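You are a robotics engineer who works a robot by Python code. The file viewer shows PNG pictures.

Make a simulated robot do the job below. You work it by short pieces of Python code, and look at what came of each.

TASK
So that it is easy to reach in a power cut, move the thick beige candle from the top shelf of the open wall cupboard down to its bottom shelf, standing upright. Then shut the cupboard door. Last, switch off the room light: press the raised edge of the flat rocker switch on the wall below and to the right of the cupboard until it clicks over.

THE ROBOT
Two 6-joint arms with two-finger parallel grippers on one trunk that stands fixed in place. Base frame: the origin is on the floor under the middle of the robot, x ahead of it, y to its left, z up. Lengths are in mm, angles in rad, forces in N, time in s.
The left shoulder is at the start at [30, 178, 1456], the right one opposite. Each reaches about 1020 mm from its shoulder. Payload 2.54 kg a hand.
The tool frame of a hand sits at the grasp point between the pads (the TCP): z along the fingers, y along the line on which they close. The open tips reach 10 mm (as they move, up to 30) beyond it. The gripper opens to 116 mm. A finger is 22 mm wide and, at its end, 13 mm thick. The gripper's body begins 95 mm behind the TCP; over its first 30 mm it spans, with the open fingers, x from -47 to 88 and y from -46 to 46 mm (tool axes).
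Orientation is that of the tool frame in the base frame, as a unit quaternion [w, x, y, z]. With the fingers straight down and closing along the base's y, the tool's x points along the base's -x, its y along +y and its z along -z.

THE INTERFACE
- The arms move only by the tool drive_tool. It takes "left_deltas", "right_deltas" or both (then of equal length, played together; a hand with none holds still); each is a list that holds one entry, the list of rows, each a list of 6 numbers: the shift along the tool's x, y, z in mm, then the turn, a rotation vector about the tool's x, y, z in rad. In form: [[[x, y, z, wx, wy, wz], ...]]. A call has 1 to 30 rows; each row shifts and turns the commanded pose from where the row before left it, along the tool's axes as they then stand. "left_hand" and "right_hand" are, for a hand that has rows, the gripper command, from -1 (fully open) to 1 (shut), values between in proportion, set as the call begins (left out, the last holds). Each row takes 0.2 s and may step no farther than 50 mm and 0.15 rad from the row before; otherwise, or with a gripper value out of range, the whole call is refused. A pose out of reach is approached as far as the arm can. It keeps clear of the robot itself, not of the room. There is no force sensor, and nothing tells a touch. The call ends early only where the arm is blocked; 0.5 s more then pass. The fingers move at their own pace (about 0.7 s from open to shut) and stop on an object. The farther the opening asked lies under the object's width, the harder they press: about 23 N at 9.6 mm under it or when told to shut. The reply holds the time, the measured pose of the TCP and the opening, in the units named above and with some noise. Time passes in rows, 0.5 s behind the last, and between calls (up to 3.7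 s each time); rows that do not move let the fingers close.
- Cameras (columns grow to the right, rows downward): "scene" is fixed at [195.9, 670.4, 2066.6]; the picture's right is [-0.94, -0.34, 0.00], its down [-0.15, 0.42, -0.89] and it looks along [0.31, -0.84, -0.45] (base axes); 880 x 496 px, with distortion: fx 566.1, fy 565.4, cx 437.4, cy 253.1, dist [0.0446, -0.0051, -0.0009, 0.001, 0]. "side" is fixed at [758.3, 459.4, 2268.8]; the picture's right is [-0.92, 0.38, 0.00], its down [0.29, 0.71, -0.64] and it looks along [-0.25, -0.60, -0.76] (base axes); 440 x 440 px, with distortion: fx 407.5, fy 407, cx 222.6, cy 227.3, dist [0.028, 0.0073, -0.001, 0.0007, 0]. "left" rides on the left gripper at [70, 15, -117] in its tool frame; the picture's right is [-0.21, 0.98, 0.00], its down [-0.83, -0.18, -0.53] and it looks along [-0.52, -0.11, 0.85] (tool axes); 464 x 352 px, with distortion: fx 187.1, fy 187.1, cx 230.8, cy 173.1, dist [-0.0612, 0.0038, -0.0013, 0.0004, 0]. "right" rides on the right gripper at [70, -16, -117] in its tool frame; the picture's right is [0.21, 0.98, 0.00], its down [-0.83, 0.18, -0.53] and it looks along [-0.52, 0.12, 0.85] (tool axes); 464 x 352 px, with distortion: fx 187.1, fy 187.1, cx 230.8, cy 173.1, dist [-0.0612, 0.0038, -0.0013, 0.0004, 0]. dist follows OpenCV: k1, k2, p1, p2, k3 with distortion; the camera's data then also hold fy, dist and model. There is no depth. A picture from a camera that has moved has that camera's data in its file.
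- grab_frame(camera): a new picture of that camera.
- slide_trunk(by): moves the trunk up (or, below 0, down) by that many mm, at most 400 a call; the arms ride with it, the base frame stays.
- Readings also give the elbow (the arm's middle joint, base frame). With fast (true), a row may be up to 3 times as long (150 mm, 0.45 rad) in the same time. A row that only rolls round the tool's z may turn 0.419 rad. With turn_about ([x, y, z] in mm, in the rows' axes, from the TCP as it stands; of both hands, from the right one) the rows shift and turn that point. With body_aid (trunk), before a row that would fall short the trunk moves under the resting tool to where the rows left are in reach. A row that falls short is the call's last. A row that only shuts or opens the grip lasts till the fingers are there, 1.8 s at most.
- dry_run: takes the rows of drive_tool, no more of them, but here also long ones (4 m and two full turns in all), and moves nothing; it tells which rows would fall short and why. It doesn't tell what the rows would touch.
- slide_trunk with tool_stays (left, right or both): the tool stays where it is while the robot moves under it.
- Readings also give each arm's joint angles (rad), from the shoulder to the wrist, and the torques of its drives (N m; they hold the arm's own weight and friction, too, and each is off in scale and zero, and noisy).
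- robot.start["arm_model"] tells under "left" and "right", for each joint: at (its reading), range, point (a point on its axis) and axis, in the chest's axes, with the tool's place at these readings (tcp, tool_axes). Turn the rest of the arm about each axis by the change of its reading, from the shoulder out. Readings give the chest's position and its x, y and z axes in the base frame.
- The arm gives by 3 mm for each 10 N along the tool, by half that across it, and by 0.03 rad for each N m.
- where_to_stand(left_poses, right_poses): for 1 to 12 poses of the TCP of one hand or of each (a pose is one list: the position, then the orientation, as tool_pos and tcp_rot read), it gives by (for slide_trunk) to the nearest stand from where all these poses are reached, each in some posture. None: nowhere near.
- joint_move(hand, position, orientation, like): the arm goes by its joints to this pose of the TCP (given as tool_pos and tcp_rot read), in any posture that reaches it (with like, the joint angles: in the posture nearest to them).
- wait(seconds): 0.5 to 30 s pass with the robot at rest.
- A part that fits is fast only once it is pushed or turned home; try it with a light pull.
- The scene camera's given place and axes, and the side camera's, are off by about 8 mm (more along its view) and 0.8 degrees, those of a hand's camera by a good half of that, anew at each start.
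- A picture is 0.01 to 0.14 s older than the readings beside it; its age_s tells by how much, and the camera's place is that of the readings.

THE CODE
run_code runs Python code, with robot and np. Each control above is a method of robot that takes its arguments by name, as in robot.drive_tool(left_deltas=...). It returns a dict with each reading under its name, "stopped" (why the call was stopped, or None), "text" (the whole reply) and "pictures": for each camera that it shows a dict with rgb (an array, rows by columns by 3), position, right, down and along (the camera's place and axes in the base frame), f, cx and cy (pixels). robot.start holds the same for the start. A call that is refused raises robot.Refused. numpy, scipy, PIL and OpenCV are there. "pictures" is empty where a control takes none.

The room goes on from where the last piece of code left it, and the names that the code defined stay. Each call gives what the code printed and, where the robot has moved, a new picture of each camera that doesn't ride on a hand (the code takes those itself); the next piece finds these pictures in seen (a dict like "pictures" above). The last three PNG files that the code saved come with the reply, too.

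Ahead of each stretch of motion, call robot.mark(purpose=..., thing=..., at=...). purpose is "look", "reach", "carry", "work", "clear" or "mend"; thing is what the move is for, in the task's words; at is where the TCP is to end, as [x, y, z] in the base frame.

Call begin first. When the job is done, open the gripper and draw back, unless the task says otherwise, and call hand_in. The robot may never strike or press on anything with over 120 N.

Request:
begin()

```text
The code runs in /workdir/runs/start0.
t: 0.0
left_tool_pos: [365.4, 15.5, 1823.4]
left_tcp_rot: [-0.001, 0.001, 1.0, 0.0]
left_width: 116.2
left_joint angles: [-0.454, 0.253, 0.0, 0.588, 0.0, 1.571, 0.454]
left_joint torques: [-0.48, -14.82, 0.32, -6.73, 0.15, 0.06, -0.3]
left_elbow: [110.8, 138.3, 1797.8]
right_tool_pos: [275.3, -239.6, 1816.6]
right_tcp_rot: [-0.001, 0.0, 1.0, 0.0]
right_width: 116.0
right_joint angles: [0.246, -0.14, 0.0, 0.656, 0.0, 1.571, -0.246]
right_joint torques: [-0.53, -5.15, -0.13, -9.2, -0.03, -0.03, 0.02]
right_elbow: [-19.2, -166.6, 1805.4]
trunk travel left (down, up): [-504.0, 36.0]
chest position: [3.1, -0.5, 1454.1]
chest axes: [[1.0, 0.0, -0.0016], [0.0, 1.0, 0.0005], [0.0016, -0.0005, 1.0]]
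at 0 s; pictures: scene, side
```

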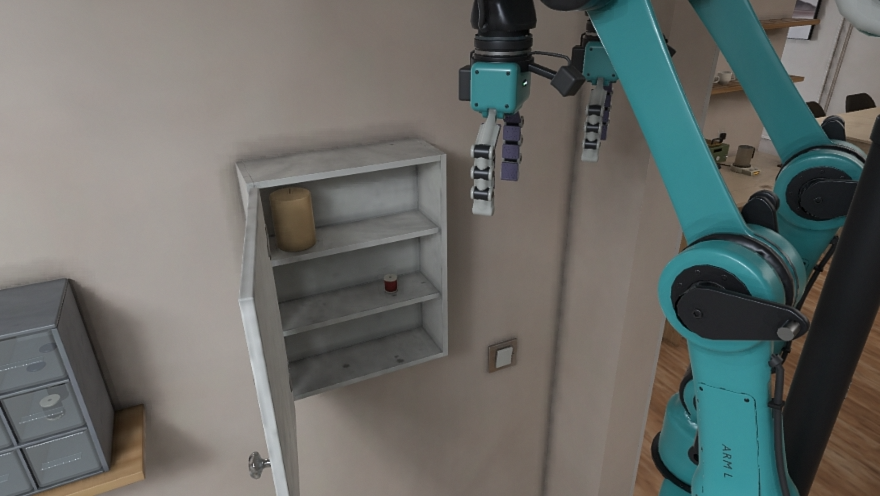

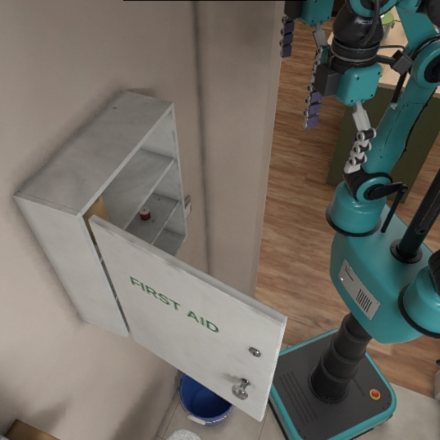

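```python
import json, cv2
from PIL import Image
s=robot.start
print(s.keys())
for k,v in s.items():
    if k!='pictures': print(k, v)
def save(p,name,scale=1,crop=None):
    im=Image.fromarray(p['rgb'] if isinstance(p,dict) else p)
    if crop: im=im.crop(crop)
    if scale!=1: im=im.resize((int(im.width*scale),int(im.height*scale)),Image.LANCZOS)
    im.save(name)
P0=s['pictures']
for k,p in P0.items(): print(k,{a:b for a,b in p.items() if a!='rgb'})
L0=robot.grab_frame(camera='left'); R0=robot.grab_frame(camera='right')
print(L0['text'])
save(L0['pictures']['left'],'l0.png',2); save(R0['pictures']['right'],'r0.png',2)
save(P0['scene'],'sc.png',3,(220,120,560,496))
```

```text
dict_keys(['stopped', 'text', 't', 'left_tool_pos', 'left_tcp_rot', 'left_width', 'left_joint angles', 'left_joint torques', 'left_elbow', 'right_tool_pos', 'right_tcp_rot', 'right_width', 'right_joint angles', 'right_joint torques', 'right_elbow', 'trunk travel left (down, up)', 'chest position', 'chest axes', 'pictures', 'arm_model'])
stopped None
text t: 0.0
left_tool_pos: [365.4, 15.5, 1823.4]
left_tcp_rot: [-0.001, 0.001, 1.0, 0.0]
left_width: 116.2
left_joint angles: [-0.454, 0.253, 0.0, 0.588, 0.0, 1.571, 0.454]
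left_joint torques: [-0.48, -14.82, 0.32, -6.73, 0.15, 0.06, -0.3]
left_elbow: [110.8, 138.3, 1797.8]
right_tool_pos: [275.3, -239.6, 1816.6]
right_tcp_rot: [-0.001, 0.0, 1.0, 0.0]
right_width: 116.0
right_joint angles: [0.246, -0.14, 0.0, 0.656, 0.0, 1.571, -0.246]
right_joint torques: [-0.53, -5.15, -0.13, -9.2, -0.03, -0.03, 0.02]
right_elbow: [-19.2, -166.6, 1805.4]
trunk travel left (down, up): [-504.0, 36.0]
chest position: [3.1, -0.5, 1454.1]
chest axes: [[1.0, 0.0, -0.0016], [0.0, 1.0, 0.0005], [0.0016, -0.0005, 1.0]]
t 0.0
left_tool_pos [365.4, 15.5, 1823.4]
left_tcp_rot [-0.001, 0.001, 1.0, 0.0]
left_width 116.2
left_joint angles [-0.454, 0.253, 0.0, 0.588, 0.0, 1.571, 0.454]
left_joint torques [-0.48, -14.82, 0.32, -6.73, 0.15, 0.06, -0.3]
left_elbow [110.8, 138.3, 1797.8]
right_tool_pos [275.3, -239.6, 1816.6]
right_tcp_rot [-0.001, 0.0, 1.0, 0.0]
right_width 116.0
right_joint angles [0.246, -0.14, 0.0, 0.656, 0.0, 1.571, -0.246]
right_joint torques [-0.53, -5.15, -0.13, -9.2, -0.03, -0.03, 0.02]
right_elbow [-19.2, -166.6, 1805.4]
trunk travel left (down, up) [-504.0, 36.0]
chest position [3.1, -0.5, 1454.1]
chest axes [[1.0, 0.0, -0.0016], [0.0, 1.0, 0.0005], [0.0016, -0.0005, 1.0]]
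arm_model {'left': {'at': [-0.45413, 0.2522, 0.0, 0.58783, -0.00035, 1.5701, 0.45413], 'range': [[-2.25147, 2.25147], [-0.90757, 1.46608], [0.0, 0.0], [0.48869, 2.9147], [-2.86234, 2.86234], [-2.00713, 2.00713], [-3.00197, 3.00197]], 'point': [[27.9, 178.8, -162.5], [27.7, 178.9, 1.3], [51.3, 167.3, 104.0], [106.5, 140.4, 343.8], [268.7, 61.1, 615.7], [358.6, 17.2, 615.9], [358.7, 17.2, 550.9]], 'axis': [[-0.0016, 0.0005, 1.0], [0.0, 0.0, 0.0], [0.0, 0.0, 0.0], [0.0, 0.0, 0.0], [-0.8986, 0.4387, -0.0016], [0.4387, 0.8986, 0.0005], [-0.0023, 0.0005, 1.0]], 'slides': [False, False, False, False, False, False, False], 'tcp': [359.1, 17.1, 370.9], 'tool_axes': [[-1.0, 0.0, -0.0023], [0.0, 1.0, -0.0005], [0.0023, -0.0005, -1.0]]}, 'right': {'at': [0.24557, -0.13963, 0.0, 0.65642, 0.00017, 1.57027, -0.24557], 'range': [[-2.25147, 2.25147], [-0.90757, 1.46608], [0.0, 0.0], [0.48869, 2.9147], [-2.86234, 2.86234], [-2.00713, 2.00713], [-3.00197, 3.00197]], 'point': [[27.9, -177.4, -162.3], [27.7, -177.4, 1.5], [13.2, -173.7, 106.5], [-20.6, -165.2, 351.5], [172.2, -213.5, 610.4], [269.2, -237.8, 610.6], [269.3, -237.8, 545.6]], 'axis': [[0.0016, -0.0005, -1.0], [0.0, 0.0, 0.0], [0.0, 0.0, 0.0], [0.0, 0.0, 0.0], [0.97, -0.2431, 0.0017], [0.2431, 0.97, 0.0], [0.0022, -0.0006, -1.0]], 'slides': [False, False, False, False, False, False, False], 'tcp': [269.7, -237.9, 365.6], 'tool_axes': [[-1.0, 0.0, -0.0022], [0.0, 1.0, -0.0006], [0.0022, -0.0006, -1.0]]}}
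scene {'position': array([ 195.9,  670.4, 2066.6]), 'right': array([-0.9398, -0.3416,  0.    ]), 'down': array([-0.1535,  0.4224, -0.8933]), 'along': array([ 0.3052, -0.8396, -0.4495]), 'f': 566.1, 'cx': 437.4, 'cy': 253.1, 'fy': 565.4, 'dist': array([ 0.0446, -0.0051, -0.0009,  0.001 ,  0.    ]), 'model': 'radial', 'age_s': 0.022}
right {'position': array([ 205.7, -255.7, 1934.6]), 'right': array([-2.137e-01,  9.769e-01,  1.000e-04]), 'down': array([0.827 , 0.1809, 0.5324]), 'along': array([ 0.52  ,  0.1139, -0.8465]), 'f': 187.1, 'cx': 230.8, 'cy': 173.1, 'fy': 187.1, 'dist': array([-0.0612,  0.0038, -0.0013,  0.0004,  0.    ]), 'model': 'radial', 'age_s': 0.053}
left {'position': array([ 294.7,   31.2, 1940.4]), 'right': array([2.155e-01, 9.765e-01, 9.000e-04]), 'down': array([ 0.8264, -0.1829,  0.5325]), 'along': array([ 0.5201, -0.114 , -0.8465]), 'f': 187.1, 'cx': 230.8, 'cy': 173.1, 'fy': 187.1, 'dist': array([-0.0612,  0.0038, -0.0013,  0.0004,  0.    ]), 'model': 'radial', 'age_s': 0.047}
side {'position': array([ 758.3,  459.4, 2268.8]), 'right': array([-0.9248,  0.3805,  0.    ]), 'down': array([ 0.291 ,  0.7072, -0.6443]), 'along': array([-0.2452, -0.5959, -0.7647]), 'f': 407.5, 'cx': 222.6, 'cy': 227.3, 'fy': 407.0, 'dist': array([ 0.028 ,  0.0073, -0.001 ,  0.0007,  0.    ]), 'model': 'radial', 'age_s': 0.031}
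taken
at 0 s; pictures: l0.png, r0.png, sc.png
```

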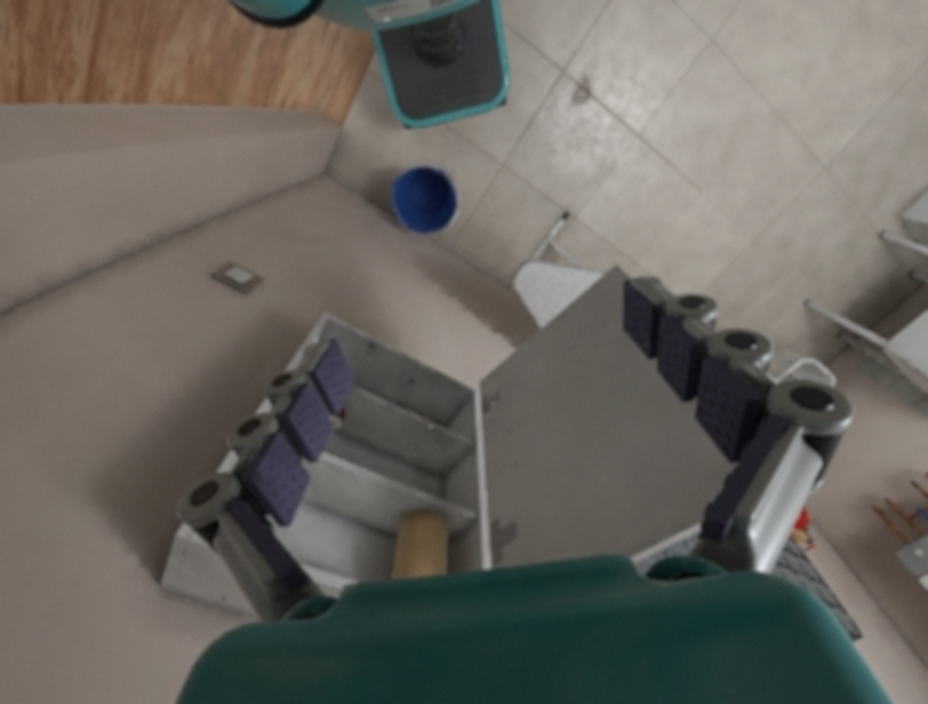

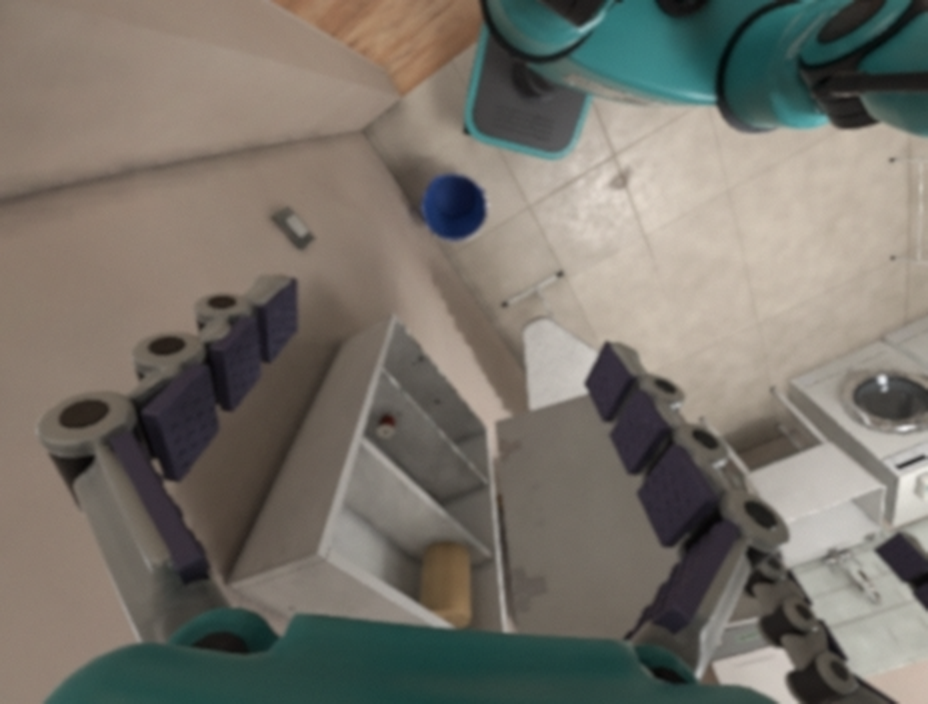

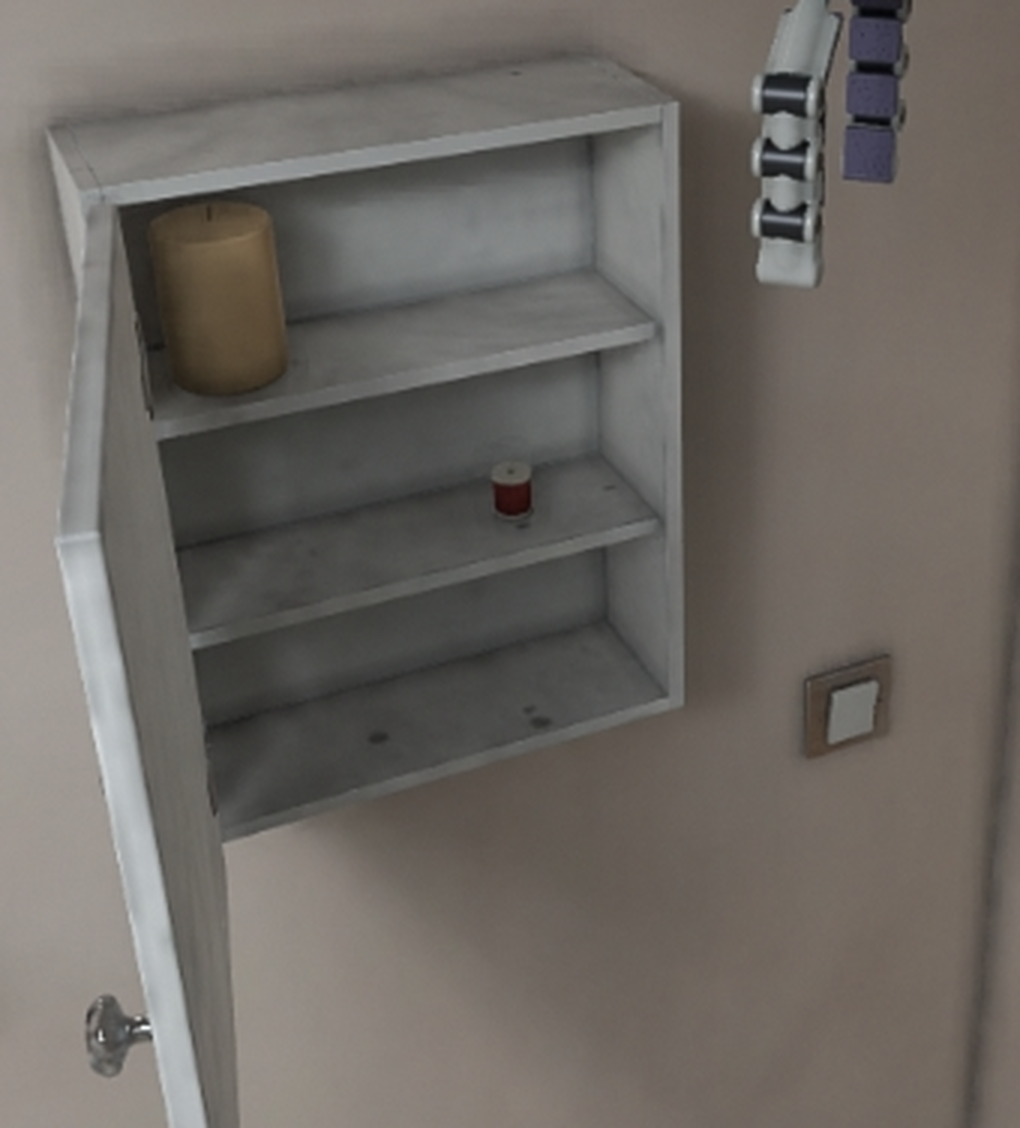

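```python
from PIL import ImageDraw
from scipy.spatial.transform import Rotation as Rot
from scipy.optimize import least_squares
def Kd(p): return np.array([[p['f'],0,p['cx']],[0,p.get('fy',p['f']),p['cy']],[0,0,1.]]), np.array(p['dist'],float)
def Rc(p):
    M=np.array([p['right'],p['down'],p['along']],float).T
    u,_,vt=np.linalg.svd(M); return u@vt
def ray(p,uv):
    K,d=Kd(p)
    xy=cv2.undistortPointsIter(np.array([[uv]],float),K,d,None,None,(3,100,1e-9))[0,0]
    v=Rc(p)@np.array([xy[0],xy[1],1.]); return np.array(p['position'],float), v/np.linalg.norm(v)
def proj(p,X):
    K,d=Kd(p); X=np.atleast_2d(np.array(X,float))
    Xc=(X-np.array(p['position']))@Rc(p)
    uv,_=cv2.projectPoints(Xc,np.zeros(3),np.zeros(3),K,d); return uv[:,0]
def tri(obs):
    A=np.zeros((3,3));b=np.zeros(3)
    for p,uv in obs:
        o,v=ray(p,uv);M=np.eye(3)-np.outer(v,v);A+=M;b+=M@o
    X=np.linalg.solve(A,b)
    return X,[np.round(proj(p,X)[0]-uv,1) for p,uv in obs]
def hit(p,uv,n,c):
    o,v=ray(p,uv); n=np.array(n,float); return o+v*(c-n@o)/(n@v)
def zoom(p,name,crop,scale,pts=None,step=10,gain=1,lines=None):
    a=p['rgb'] if isinstance(p,dict) else p
    if gain!=1: a=np.clip(255*(a/255.)**(1/gain),0,255).astype(np.uint8)
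    im=Image.fromarray(a).crop(crop); im=im.resize((im.width*scale,im.height*scale),Image.BICUBIC)
    d=ImageDraw.Draw(im)
    f=lambda u,v:((u-crop[0]+.5)*scale,(v-crop[1]+.5)*scale)
    if step:
      for u in range((crop[0]//step+1)*step,crop[2],step):
        x,_=f(u,0); d.line([(x,0),(x,8)],fill=(255,255,0)); d.text((x-8,9),str(u),fill=(255,255,0))
      for v in range((crop[1]//step+1)*step,crop[3],step):
        _,y=f(0,v); d.line([(0,y),(8,y)],fill=(255,255,0)); d.text((10,y-5),str(v),fill=(255,255,0))
    if pts is not None:
        for u,v in pts:
            x,y=f(u,v); d.ellipse([x-2,y-2,x+2,y+2],fill=(255,0,0))
    if lines is not None:
        for l in lines: d.line([f(u,v) for u,v in l],fill=(0,255,0))
    im.save(name)
C={'scene':P0['scene'],'side':P0['side'],'left':L0['pictures']['left'],'right':R0['pictures']['right']}
zoom(C['side'],'a.png',(0,70,300,440),3,step=20)
zoom(C['left'],'b.png',(70,120,350,320),4,step=20,gain=1.3)
zoom(C['right'],'c.png',(100,90,330,330),4,step=20,gain=1.3)
```

```text
at 0 s; pictures: a.png, b.png, c.png
```

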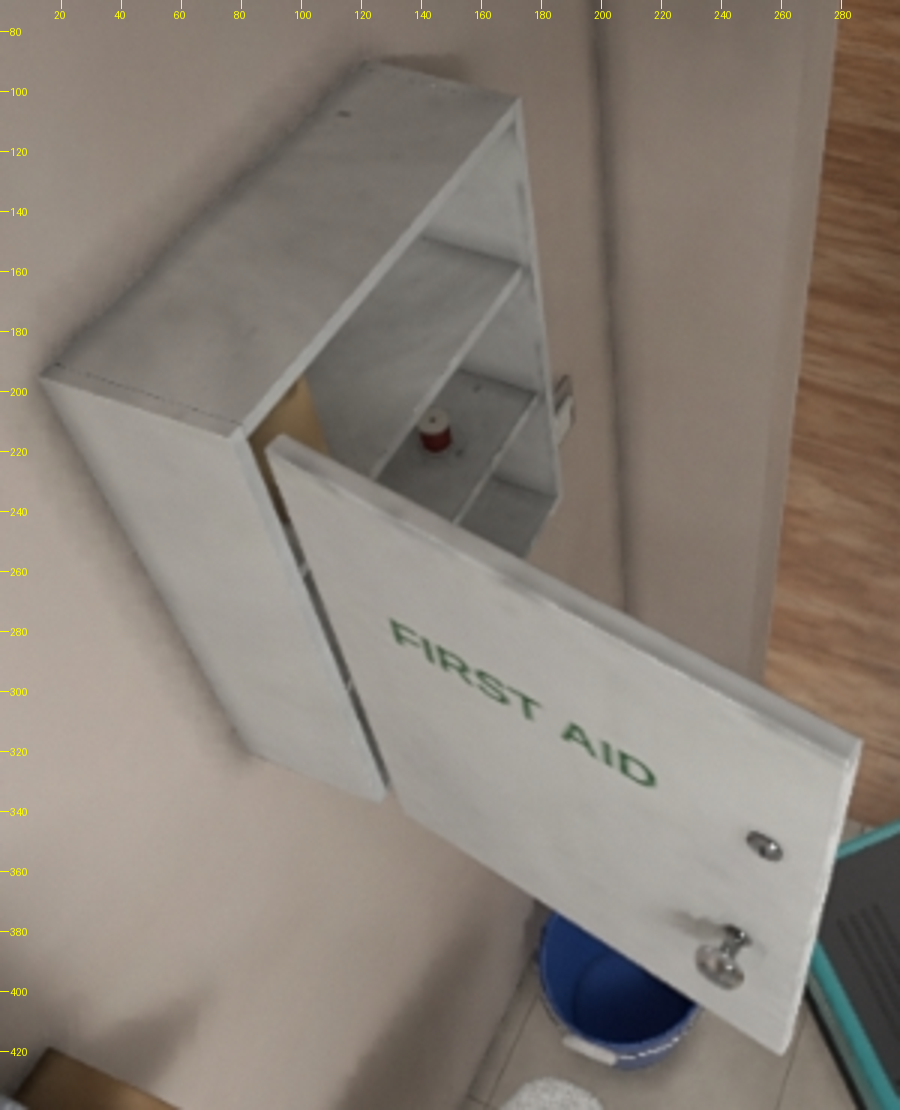

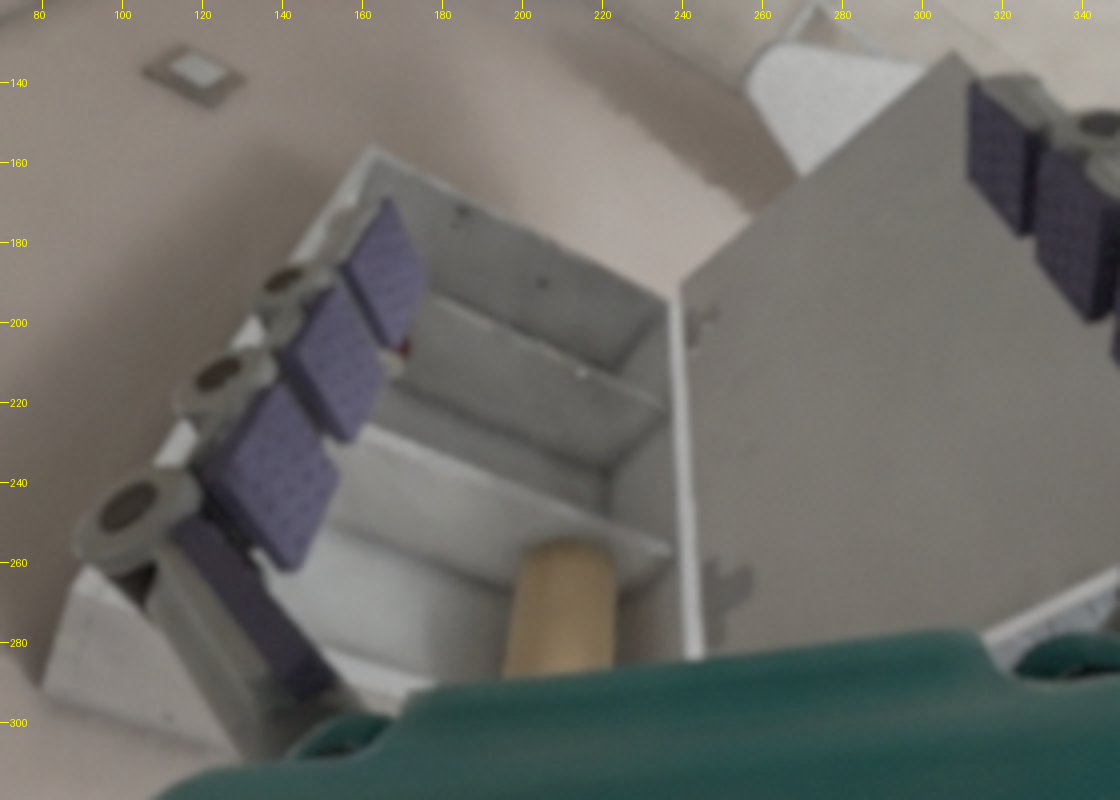

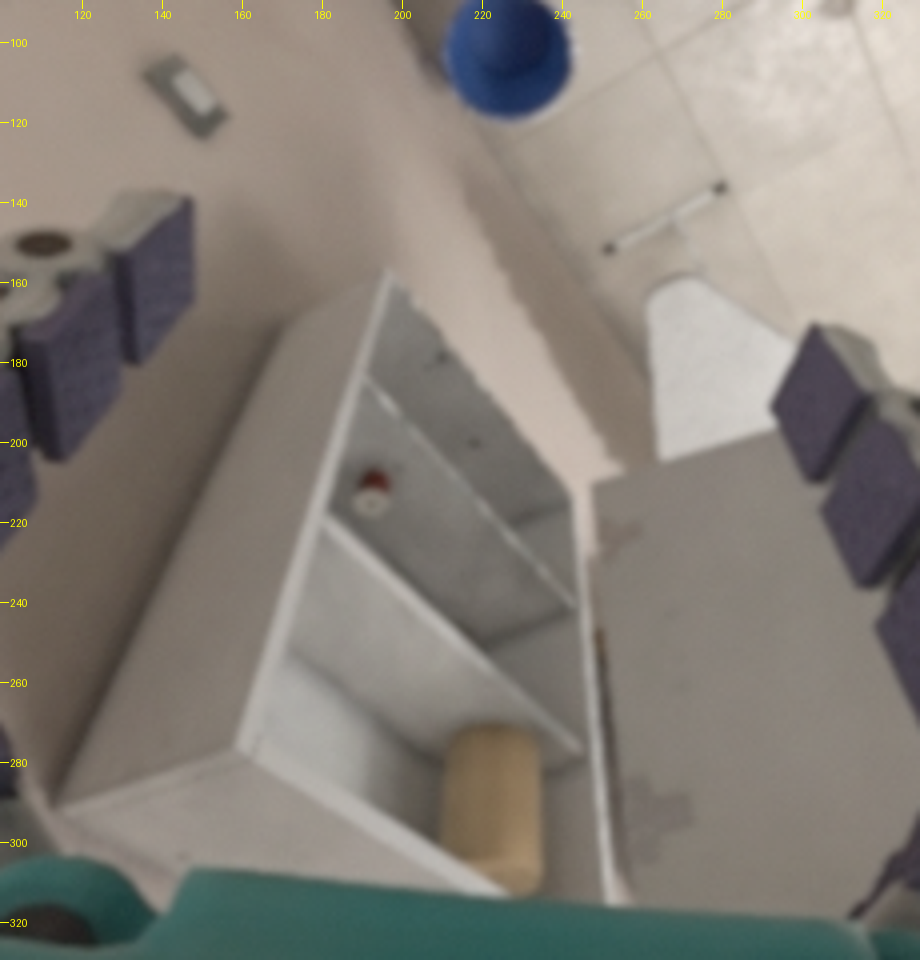

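```python
zoom(C['scene'],'a.png',(225,130,345,320),6,step=10,gain=1.3)
zoom(C['scene'],'b.png',(370,125,530,385),4,step=10,gain=1.3)
zoom(C['scene'],'c.png',(225,280,345,496),5,step=10,gain=1.3)
```

```text
at 0 s; pictures: a.png, b.png, c.png
```

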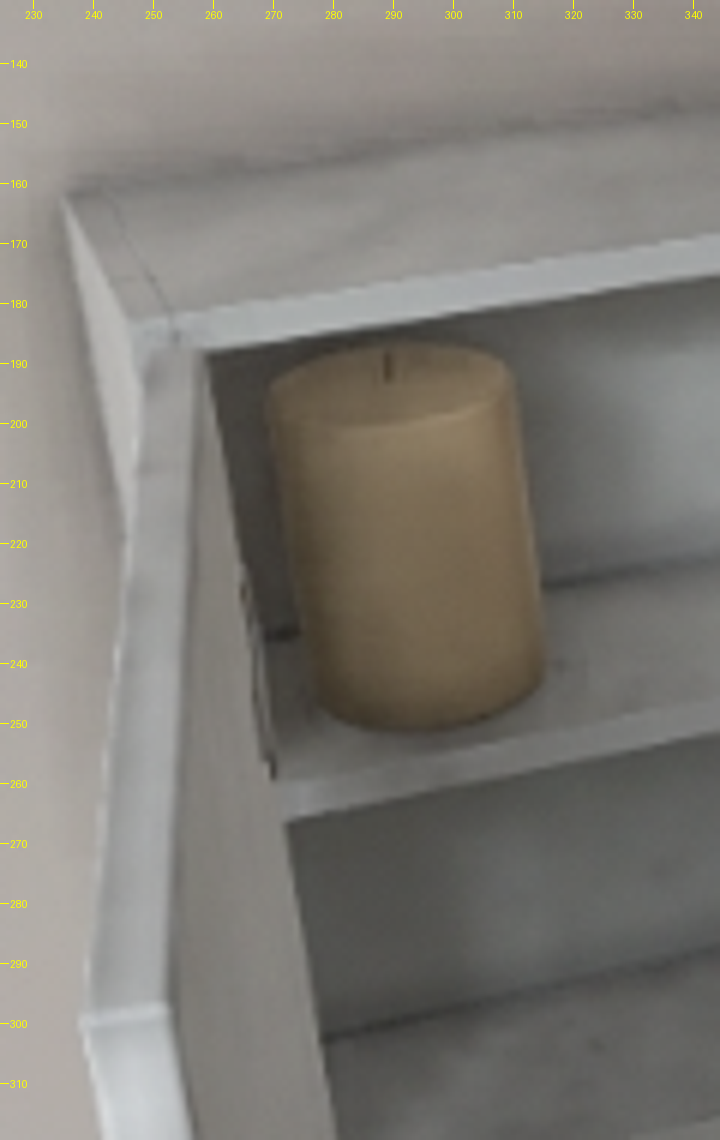

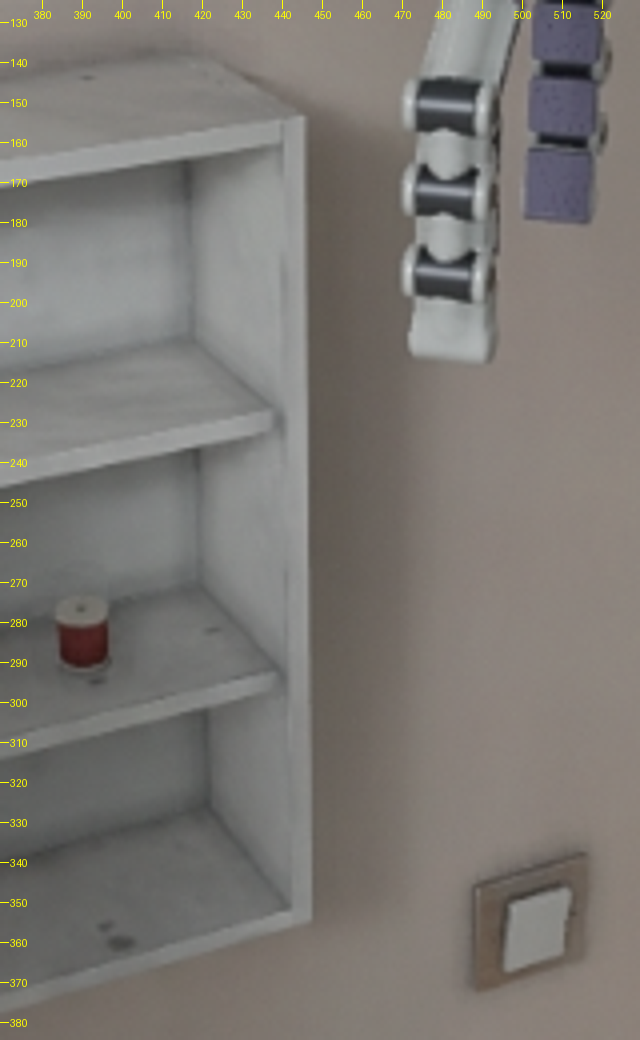

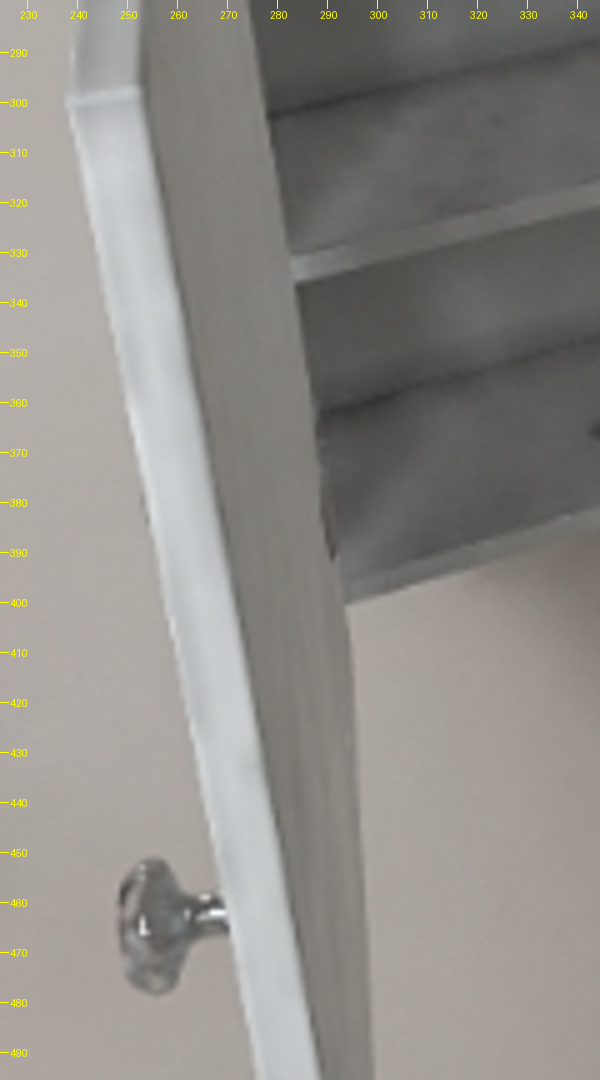

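```python
obs={
'TFR':dict(scene=(445.5,153.5),side=(172.5,102.5),left=(91,261),right=(158.5,276.5)),
'TFL':dict(scene=(246.5,183),side=(78,215)),
'TBL':dict(scene=(235.3,162),side=(13,195)),
'TBR':dict(scene=(420,138.5),side=(122,90),left=(80.5,291),right=(114,292)),
'BFR':dict(scene=(447,354.3),side=(185.7,235.5),left=(162.5,155.5),right=(196.5,156.5)),
'BFL':dict(side=(127.5,336.5),left=(238.5,194),right=(243,213)),
'S1R':dict(scene=(437.5,226.3),side=(172.5,158),right=(181,218)),
'S2R':dict(scene=(438.5,292),side=(177,200.5),right=(191,183.5)),
'S1L':dict(left=(237,257),right=(245,277)),
'S2L':dict(left=(236,221.5),right=(243.3,241)),
'spool':dict(scene=(389.7,276.7),side=(143.7,209.5),right=(192.3,215.2)),
'spot1':dict(scene=(399.7,360.3),left=(185.3,172.3),right=(209.8,178.7)),
'spot2':dict(scene=(345.6,365.5),left=(205,190),right=(218,200.3)),
'spot3':dict(scene=(391.3,143.7),side=(114,107.5),left=(111.5,298.5)),
'doorTO':dict(scene=(238,300),side=(283.3,323)),
'doorTI':dict(scene=(252,298),side=(286.3,316.5)),
'doorBI':dict(side=(263,415),left=(307.7,132)),
'doorHTo':dict(scene=(249,188),side=(88,220)),
'doorHBi':dict(left=(239.5,190.5),right=(247.5,210)),
'knob':dict(scene=(254.5,464.5),side=(239.3,392)),
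'sw':dict(scene=(503.7,357),side=(187,207.5),left=(119,136.7),right=(148,112.5)),
}
X0={}
for k,o in obs.items():
    X,r=tri([(C[c],uv) for c,uv in o.items()]); X0[k]=X; print(k,X.round(0),[tuple(a) for a in r])
```

```text
TFR [ 552. -312. 1752.] [(np.float64(-7.6), np.float64(0.3)), (np.float64(3.8), np.float64(1.9)), (np.float64(-8.3), np.float64(4.6)), (np.float64(1.0), np.float64(-4.5))]
TFL [ 810.  -74. 1740.] [(np.float64(-0.4), np.float64(0.4)), (np.float64(0.1), np.float64(-0.5))]
TBL [ 910. -174. 1736.] [(np.float64(-0.6), np.float64(0.6)), (np.float64(0.2), np.float64(-0.9))]
TBR [ 643. -404. 1753.] [(np.float64(-8.0), np.float64(-1.9)), (np.float64(3.7), np.float64(1.1)), (np.float64(-5.4), np.float64(0.7)), (np.float64(0.6), np.float64(-3.2))]
BFR [ 553. -314. 1285.] [(np.float64(-9.3), np.float64(-1.1)), (np.float64(3.2), np.float64(0.6)), (np.float64(-3.4), np.float64(-0.8)), (np.float64(0.4), np.float64(-1.2))]
BFL [ 811.  -57. 1286.] [(np.float64(-0.5), np.float64(1.4)), (np.float64(-2.1), np.float64(0.2)), (np.float64(1.5), np.float64(0.2))]
S1R [ 565. -311. 1602.] [(np.float64(-5.7), np.float64(-1.0)), (np.float64(4.3), np.float64(0.4)), (np.float64(-2.7), np.float64(-0.8))]
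S2R [ 565. -313. 1449.] [(np.float64(-6.4), np.float64(-1.7)), (np.float64(4.1), np.float64(0.3)), (np.float64(-2.0), np.float64(-1.5))]
S1L [ 833.  -67. 1582.] [(np.float64(-0.0), np.float64(0.5)), (np.float64(0.1), np.float64(-0.4))]
S2L [ 829.  -66. 1431.] [(np.float64(-0.0), np.float64(0.3)), (np.float64(0.1), np.float64(-0.2))]
spool [ 666. -289. 1481.] [(np.float64(-5.8), np.float64(-2.2)), (np.float64(2.8), np.float64(-0.5)), (np.float64(-0.8), np.float64(-2.1))]
spot1 [ 632. -242. 1303.] [(np.float64(-6.9), np.float64(-2.4)), (np.float64(-3.1), np.float64(-2.0)), (np.float64(1.9), np.float64(-1.0))]
spot2 [ 735. -189. 1303.] [(np.float64(-6.6), np.float64(-3.4)), (np.float64(-2.6), np.float64(-1.7)), (np.float64(1.8), np.float64(-1.3))]
spot3 [ 677. -342. 1753.] [(np.float64(-6.8), np.float64(-0.9)), (np.float64(3.2), np.float64(1.4)), (np.float64(-4.8), np.float64(-0.6))]
doorTO [ 579.  247. 1744.] [(np.float64(0.9), np.float64(-0.8)), (np.float64(-0.1), np.float64(0.9))]
doorTI [ 569.  238. 1743.] [(np.float64(0.1), np.float64(-0.1)), (np.float64(-0.0), np.float64(0.1))]
doorBI [ 574.  248. 1309.] [(np.float64(0.4), np.float64(0.2)), (np.float64(-0.2), np.float64(0.2))]
doorHTo [ 796.  -60. 1737.] [(np.float64(-0.8), np.float64(0.8)), (np.float64(0.2), np.float64(-1.0))]
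doorHBi [ 809.  -41. 1264.] [(np.float64(0.0), np.float64(-0.3)), (np.float64(-0.1), np.float64(0.2))]
knob [ 626.  224. 1456.] [(np.float64(-1.1), np.float64(0.9)), (np.float64(0.1), np.float64(-1.0))]
sw [ 475. -562. 1124.] [(np.float64(-8.0), np.float64(-1.8)), (np.float64(2.4), np.float64(2.2)), (np.float64(-3.8), np.float64(-1.5)), (np.float64(-0.0), np.float64(-0.8))]
at 0 s; pictures: none, as the robot has not moved
```

```python
np.set_printoptions(suppress=True,precision=3,linewidth=160)
def fingerpts(pos,w):
    return [np.array(pos)+[sx*11,sy*w/2,-10] for sy in(1,-1) for sx in(1,-1)]
pp=np.array(fingerpts(s['left_tool_pos'],116.2)+fingerpts(s['right_tool_pos'],116))
zoom(C['scene'],'a.png',(460,90,630,225),6,pts=proj(C['scene'],pp))
zoom(C['side'],'b.png',(265,0,400,190),5,pts=proj(C['side'],pp))
print(proj(C['scene'],pp),proj(C['side'],pp))
print(proj(C['left'],pp[:4]),proj(C['right'],pp[4:]))
zoom(C['left'],'c.png',(130,120,350,220),5,pts=proj(C['left'],pp[:4]))
```

```text
[[466.357 207.808]
 [484.322 210.219]
 [492.04  177.296]
 [507.956 179.118]
 [573.766 159.569]
 [588.718 161.022]
 [583.598 139.88 ]
 [597.109 141.033]] [[348.31  172.19 ]
 [359.695 168.72 ]
 [312.133 132.049]
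 [322.688 129.178]
 [315.403  86.363]
 [324.609  84.116]
 [288.829  60.317]
 [297.491  58.389]]
[[305.99  163.029]
 [305.728 137.03 ]
 [166.875 188.762]
 [156.066 167.028]] [[295.328 187.008]
 [306.113 165.159]
 [156.759 161.519]
 [157.075 135.458]]
at 0 s; pictures: a.png, b.png, c.png
```

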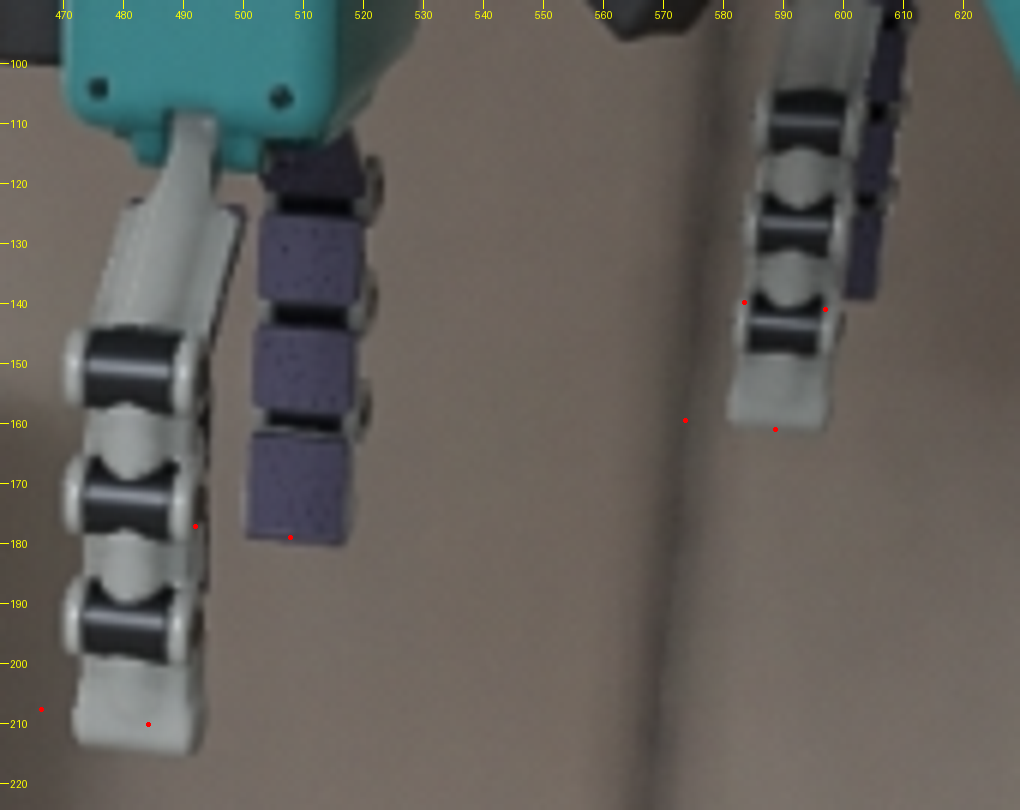

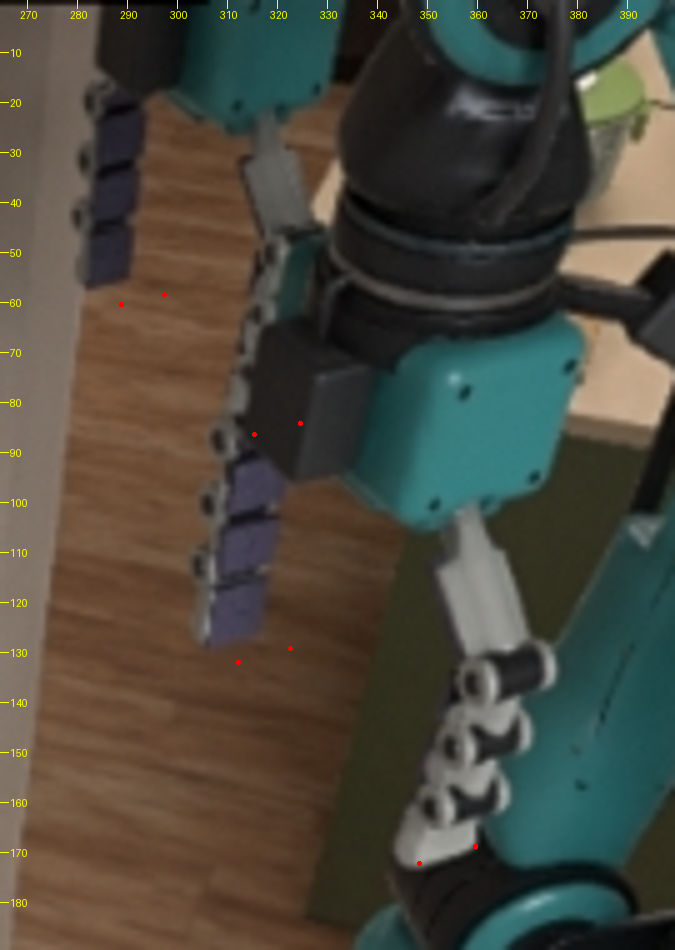

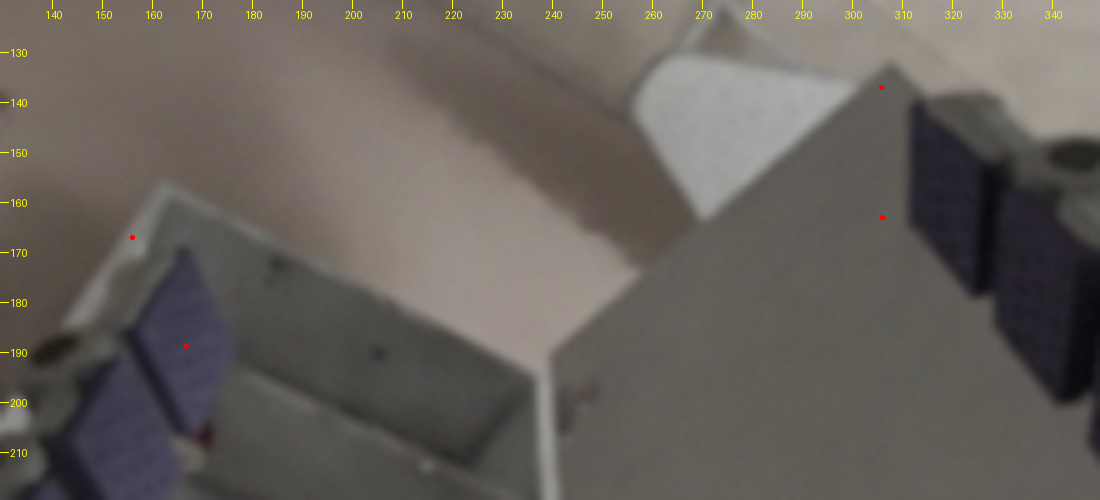

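```python
def corr(p,c):
    q=dict(p); R=Rc(p); R2=R@Rot.from_rotvec(c[3:]).as_matrix()
    q['position']=np.array(p['position'])+R@c[:3]; q['right'],q['down'],q['along']=R2.T; return q
camn=['scene','side','left','right']
fobs=[('scene',2,(500.7,179.2)),('scene',3,(517,180.3)),('scene',7,(605.3,139.3)),
('side',2,(306,129.3)),('side',3,(316.7,126.3)),('side',6,(281.7,57.3)),('side',7,(290.3,55.5)),
('left',0,(311.3,164)),('left',1,(312,139)),('left',2,(177,190)),('left',3,(166.7,168.7)),
('right',4,(292,191)),('right',5,(303,170)),('right',6,(148,163)),('right',7,(147.5,138.5))]
gn=['ox','oy','a','W','D','zb','zt','z1','z2','t','sb','tip','hw','fw']
g0=dict(ox=553,oy=-312,a=0.76,W=360,D=135,zb=1285,zt=1750,z1=1600,z2=1445,t=12,sb=5,tip=10,hw=58,fw=11)
def W_(g,u,n,z):
    a=g['a']; return np.array([g['ox']+u*np.cos(a)-n*np.sin(a), g['oy']+u*np.sin(a)+n*np.cos(a), z])
def U_(g,X):
    a=g['a']; d=np.array(X)[:2]-[g['ox'],g['oy']]; return np.array([d@[np.cos(a),np.sin(a)], d@[-np.sin(a),np.cos(a)], X[2]])
def model(g):
    W,D,t=g['W'],g['D'],g['t']
    m={'TFR':(0,0,g['zt']),'TFL':(W,0,g['zt']),'TBL':(W,-D,g['zt']),'TBR':(0,-D,g['zt']),'BFR':(0,0,g['zb']),'BFL':(W,0,g['zb']),
    'S1R':(t,-g['sb'],g['z1']),'S2R':(t,-g['sb'],g['z2']),'S1L':(W-t,-g['sb'],g['z1']),'S2L':(W-t,-g['sb'],g['z2'])}
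    return {k:W_(g,*v) for k,v in m.items()}
def fit(obs,C,mount,verbose=True,g0=g0,wt={}):
    free=[k for k in obs if k not in model(g0)]
    def unpack(x):
        cs={c:x[6*i:6*i+6] for i,c in enumerate(camn)}
        g=dict(zip(gn,x[24:24+len(gn)])); m=model(g)
        for i,k in enumerate(free): m[k]=x[24+len(gn)+3*i:][:3]
        return cs,g,m
    def res(x,show=False):
        cs,g,m=unpack(x); r=[]
        CC={c:corr(C[c],cs[mount(c)]) for c in C}
        for k,o in obs.items():
            for c,uv in o.items():
                e=proj(CC[c],m[k])[0]-uv; r+=list(e/0.8)
                if show and np.abs(e).max()>1.0: print(k,c,e.round(1))
        pp=np.array([np.array(pos)+[sx*g['fw'],sy*g['hw'],-g['tip']] for pos in(s['left_tool_pos'],s['right_tool_pos']) for sy in(1,-1) for sx in(1,-1)])
        for c,i,uv in fobs:
            e=proj(CC[c],pp[i])[0]-uv; r+=list(e/1.0)
            if show: print('f',c,i,e.round(1))
        for c in camn:
            sp,sr=(7,0.01) if c in('scene','side') else (3.5,0.006)
            r+=list(cs[c][:3]/sp)+list(cs[c][3:]/sr)
        r+=[(g['t']-12)/2,(g['tip']-10)/1.5,(g['hw']-58)/1.5,(g['fw']-11)/1]
        return np.array(r)
    x0=np.r_[np.zeros(24),[g0[k] for k in gn],np.concatenate([tri([(C[c],uv) for c,uv in obs[k].items()])[0] for k in free])]
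    sol=least_squares(res,x0,loss='soft_l1',x_scale='jac')
    cs,g,m=unpack(sol.x)
    if verbose:
        res(sol.x,True)
        sd=np.sqrt(np.diag(np.linalg.inv(sol.jac.T@sol.jac)))
        print({k:(round(float(v),3),round(float(sd[24+i]),3)) for i,(k,v) in enumerate(g.items())})
        for c in cs: print(c,cs[c])
        for k in free: print(k,m[k].round(0),U_(g,m[k]).round(1))
    return cs,g,m
cs,g,m=fit(obs,C,lambda c:c)
```

```text
TFR left [-1.9  4.4]
TBL side [1.4 0.1]
TBR scene [-1.7 -0.9]
S1R scene [0.2 1.7]
S1R right [-1.9  1. ]
S2R right [-1.3  0.5]
S1L right [0.6 1. ]
sw side [-0.4  1.4]
f scene 2 [-0.1 -0.8]
f scene 3 [-0.3 -0.3]
f scene 7 [0.1 0.8]
f side 2 [ 0.  -0.3]
f side 3 [-0.2 -0.3]
f side 6 [0.2 0.3]
f side 7 [0.2 0.1]
f left 0 [0.3 0. ]
f left 1 [-0.3  0.7]
f left 2 [-0.6 -1. ]
f left 3 [ 0.2 -0.2]
f right 4 [ 0.1 -0.2]
f right 5 [-0.1 -0.9]
f right 6 [-0.   1.5]
f right 7 [ 0.2 -0.1]
{'ox': (547.29, 1.832), 'oy': (-305.067, 1.925), 'a': (0.785, 0.005), 'W': (357.699, 2.292), 'D': (127.719, 2.022), 'zb': (1295.173, 5.07), 'zt': (1756.786, 2.221), 'z1': (1604.89, 3.666), 'z2': (1456.531, 4.162), 't': (13.931, 1.526), 'sb': (8.103, 2.398), 'tip': (9.961, 1.385), 'hw': (59.464, 0.826), 'fw': (10.976, 0.351)}
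scene [-5.424 -3.895  7.959  0.    -0.008  0.011]
side [ 0.121  1.042  3.017 -0.002  0.012  0.012]
left [-6.811  0.38  -8.871  0.006 -0.001  0.   ]
right [ 3.464 -3.262  1.829 -0.003  0.007 -0.001]
spool [ 663. -276. 1489.] [ 102.1  -61.  1489. ]
spot1 [ 633. -239. 1306.] [ 107.1  -14.2 1306. ]
spot2 [ 737. -187. 1305.] [ 217.9  -50.3 1304.9]
spot3 [ 670. -334. 1759.] [  66.6 -106.8 1758.6]
doorTO [ 580.  256. 1757.] [ 420.2  373.8 1757. ]
doorTI [ 570.  247. 1756.] [ 406.8  374.6 1755.6]
doorBI [ 570.  250. 1299.] [ 408.2  377.1 1299.4]
doorHTo [ 786.  -38. 1755.] [ 357.8   20.4 1755. ]
doorHBi [ 775.  -43. 1299.] [ 346.1   24.6 1299. ]
knob [ 627.  236. 1482.] [ 438.2  326.4 1481.6]
sw [ 471. -545. 1140.] [-223.4 -115.7 1139.6]
at 0 s; pictures: none, as the robot has not moved
```

```python
CC={c:corr(C[c],cs[c]) for c in C}
def circ(c,r,z,n=40): return [W_(g,c[0]+r*np.cos(t),c[1]+r*np.sin(t),z) for t in np.linspace(0,2*np.pi,n)]
bot=[(277.3,244),(281,248.3),(288,250.8),(296,251.3),(304,250),(311,246.7),(315,242)]
top=[(269,195),(272,191),(280,187.8),(292,186.3),(303,187.5),(309.5,191.5),(308,196),(298,199.7),(285,200.8),(274,199.3)]
def cres(x):
    u,n,r,h=x
    rr=[np.hypot(*(U_(g,hit(CC['scene'],p,(0,0,1),g['z1']))[:2]-[u,n]))-r for p in bot]
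    rr+=[np.hypot(*(U_(g,hit(CC['scene'],p,(0,0,1),g['z1']+h))[:2]-[u,n]))-r for p in top]
    return rr
sol=least_squares(cres,[290,-50,37,110]); print(sol.x,sol.fun)
cu,cn,cr,ch=sol.x
def lines(p):
    W,D,t=g['W'],g['D'],12
    L=[circ((cu,cn),cr,g['z1']),circ((cu,cn),cr,g['z1']+ch)]
    for z in(g['z1'],g['z2'],g['zb']+t): L.append([W_(g,*a,z) for a in[(t,-8),(W-t,-8),(W-t,-D+6),(t,-D+6),(t,-8)]])
    L.append([W_(g,*a) for a in[(0,0,g['zb']),(W,0,g['zb']),(W,0,g['zt']),(0,0,g['zt']),(0,0,g['zb'])]])
    return [proj(p,np.concatenate([np.linspace(l[i],l[i+1],6) for i in range(len(l)-1)])) for l in L]
zoom(CC['scene'],'a.png',(225,130,465,410),4,lines=lines(CC['scene']),step=20)
zoom(CC['left'],'b.png',(70,120,350,320),4,step=20,gain=1.3,lines=lines(CC['left']))
zoom(CC['right'],'c.png',(100,90,330,330),4,step=20,gain=1.3,lines=lines(CC['right']))
print(W_(g,cu,cn,g['z1']))
```

```text
[281.6   -66.462  36.683  99.13 ] [-0.945 -2.867 -0.829  1.314  1.635 -0.693 -2.37  -0.315  1.29   2.373  1.057 -1.667 -1.608  2.028  2.261  0.164 -0.828]
[ 793.51  -153.109 1604.89 ]
at 0 s; pictures: a.png, b.png, c.png
```

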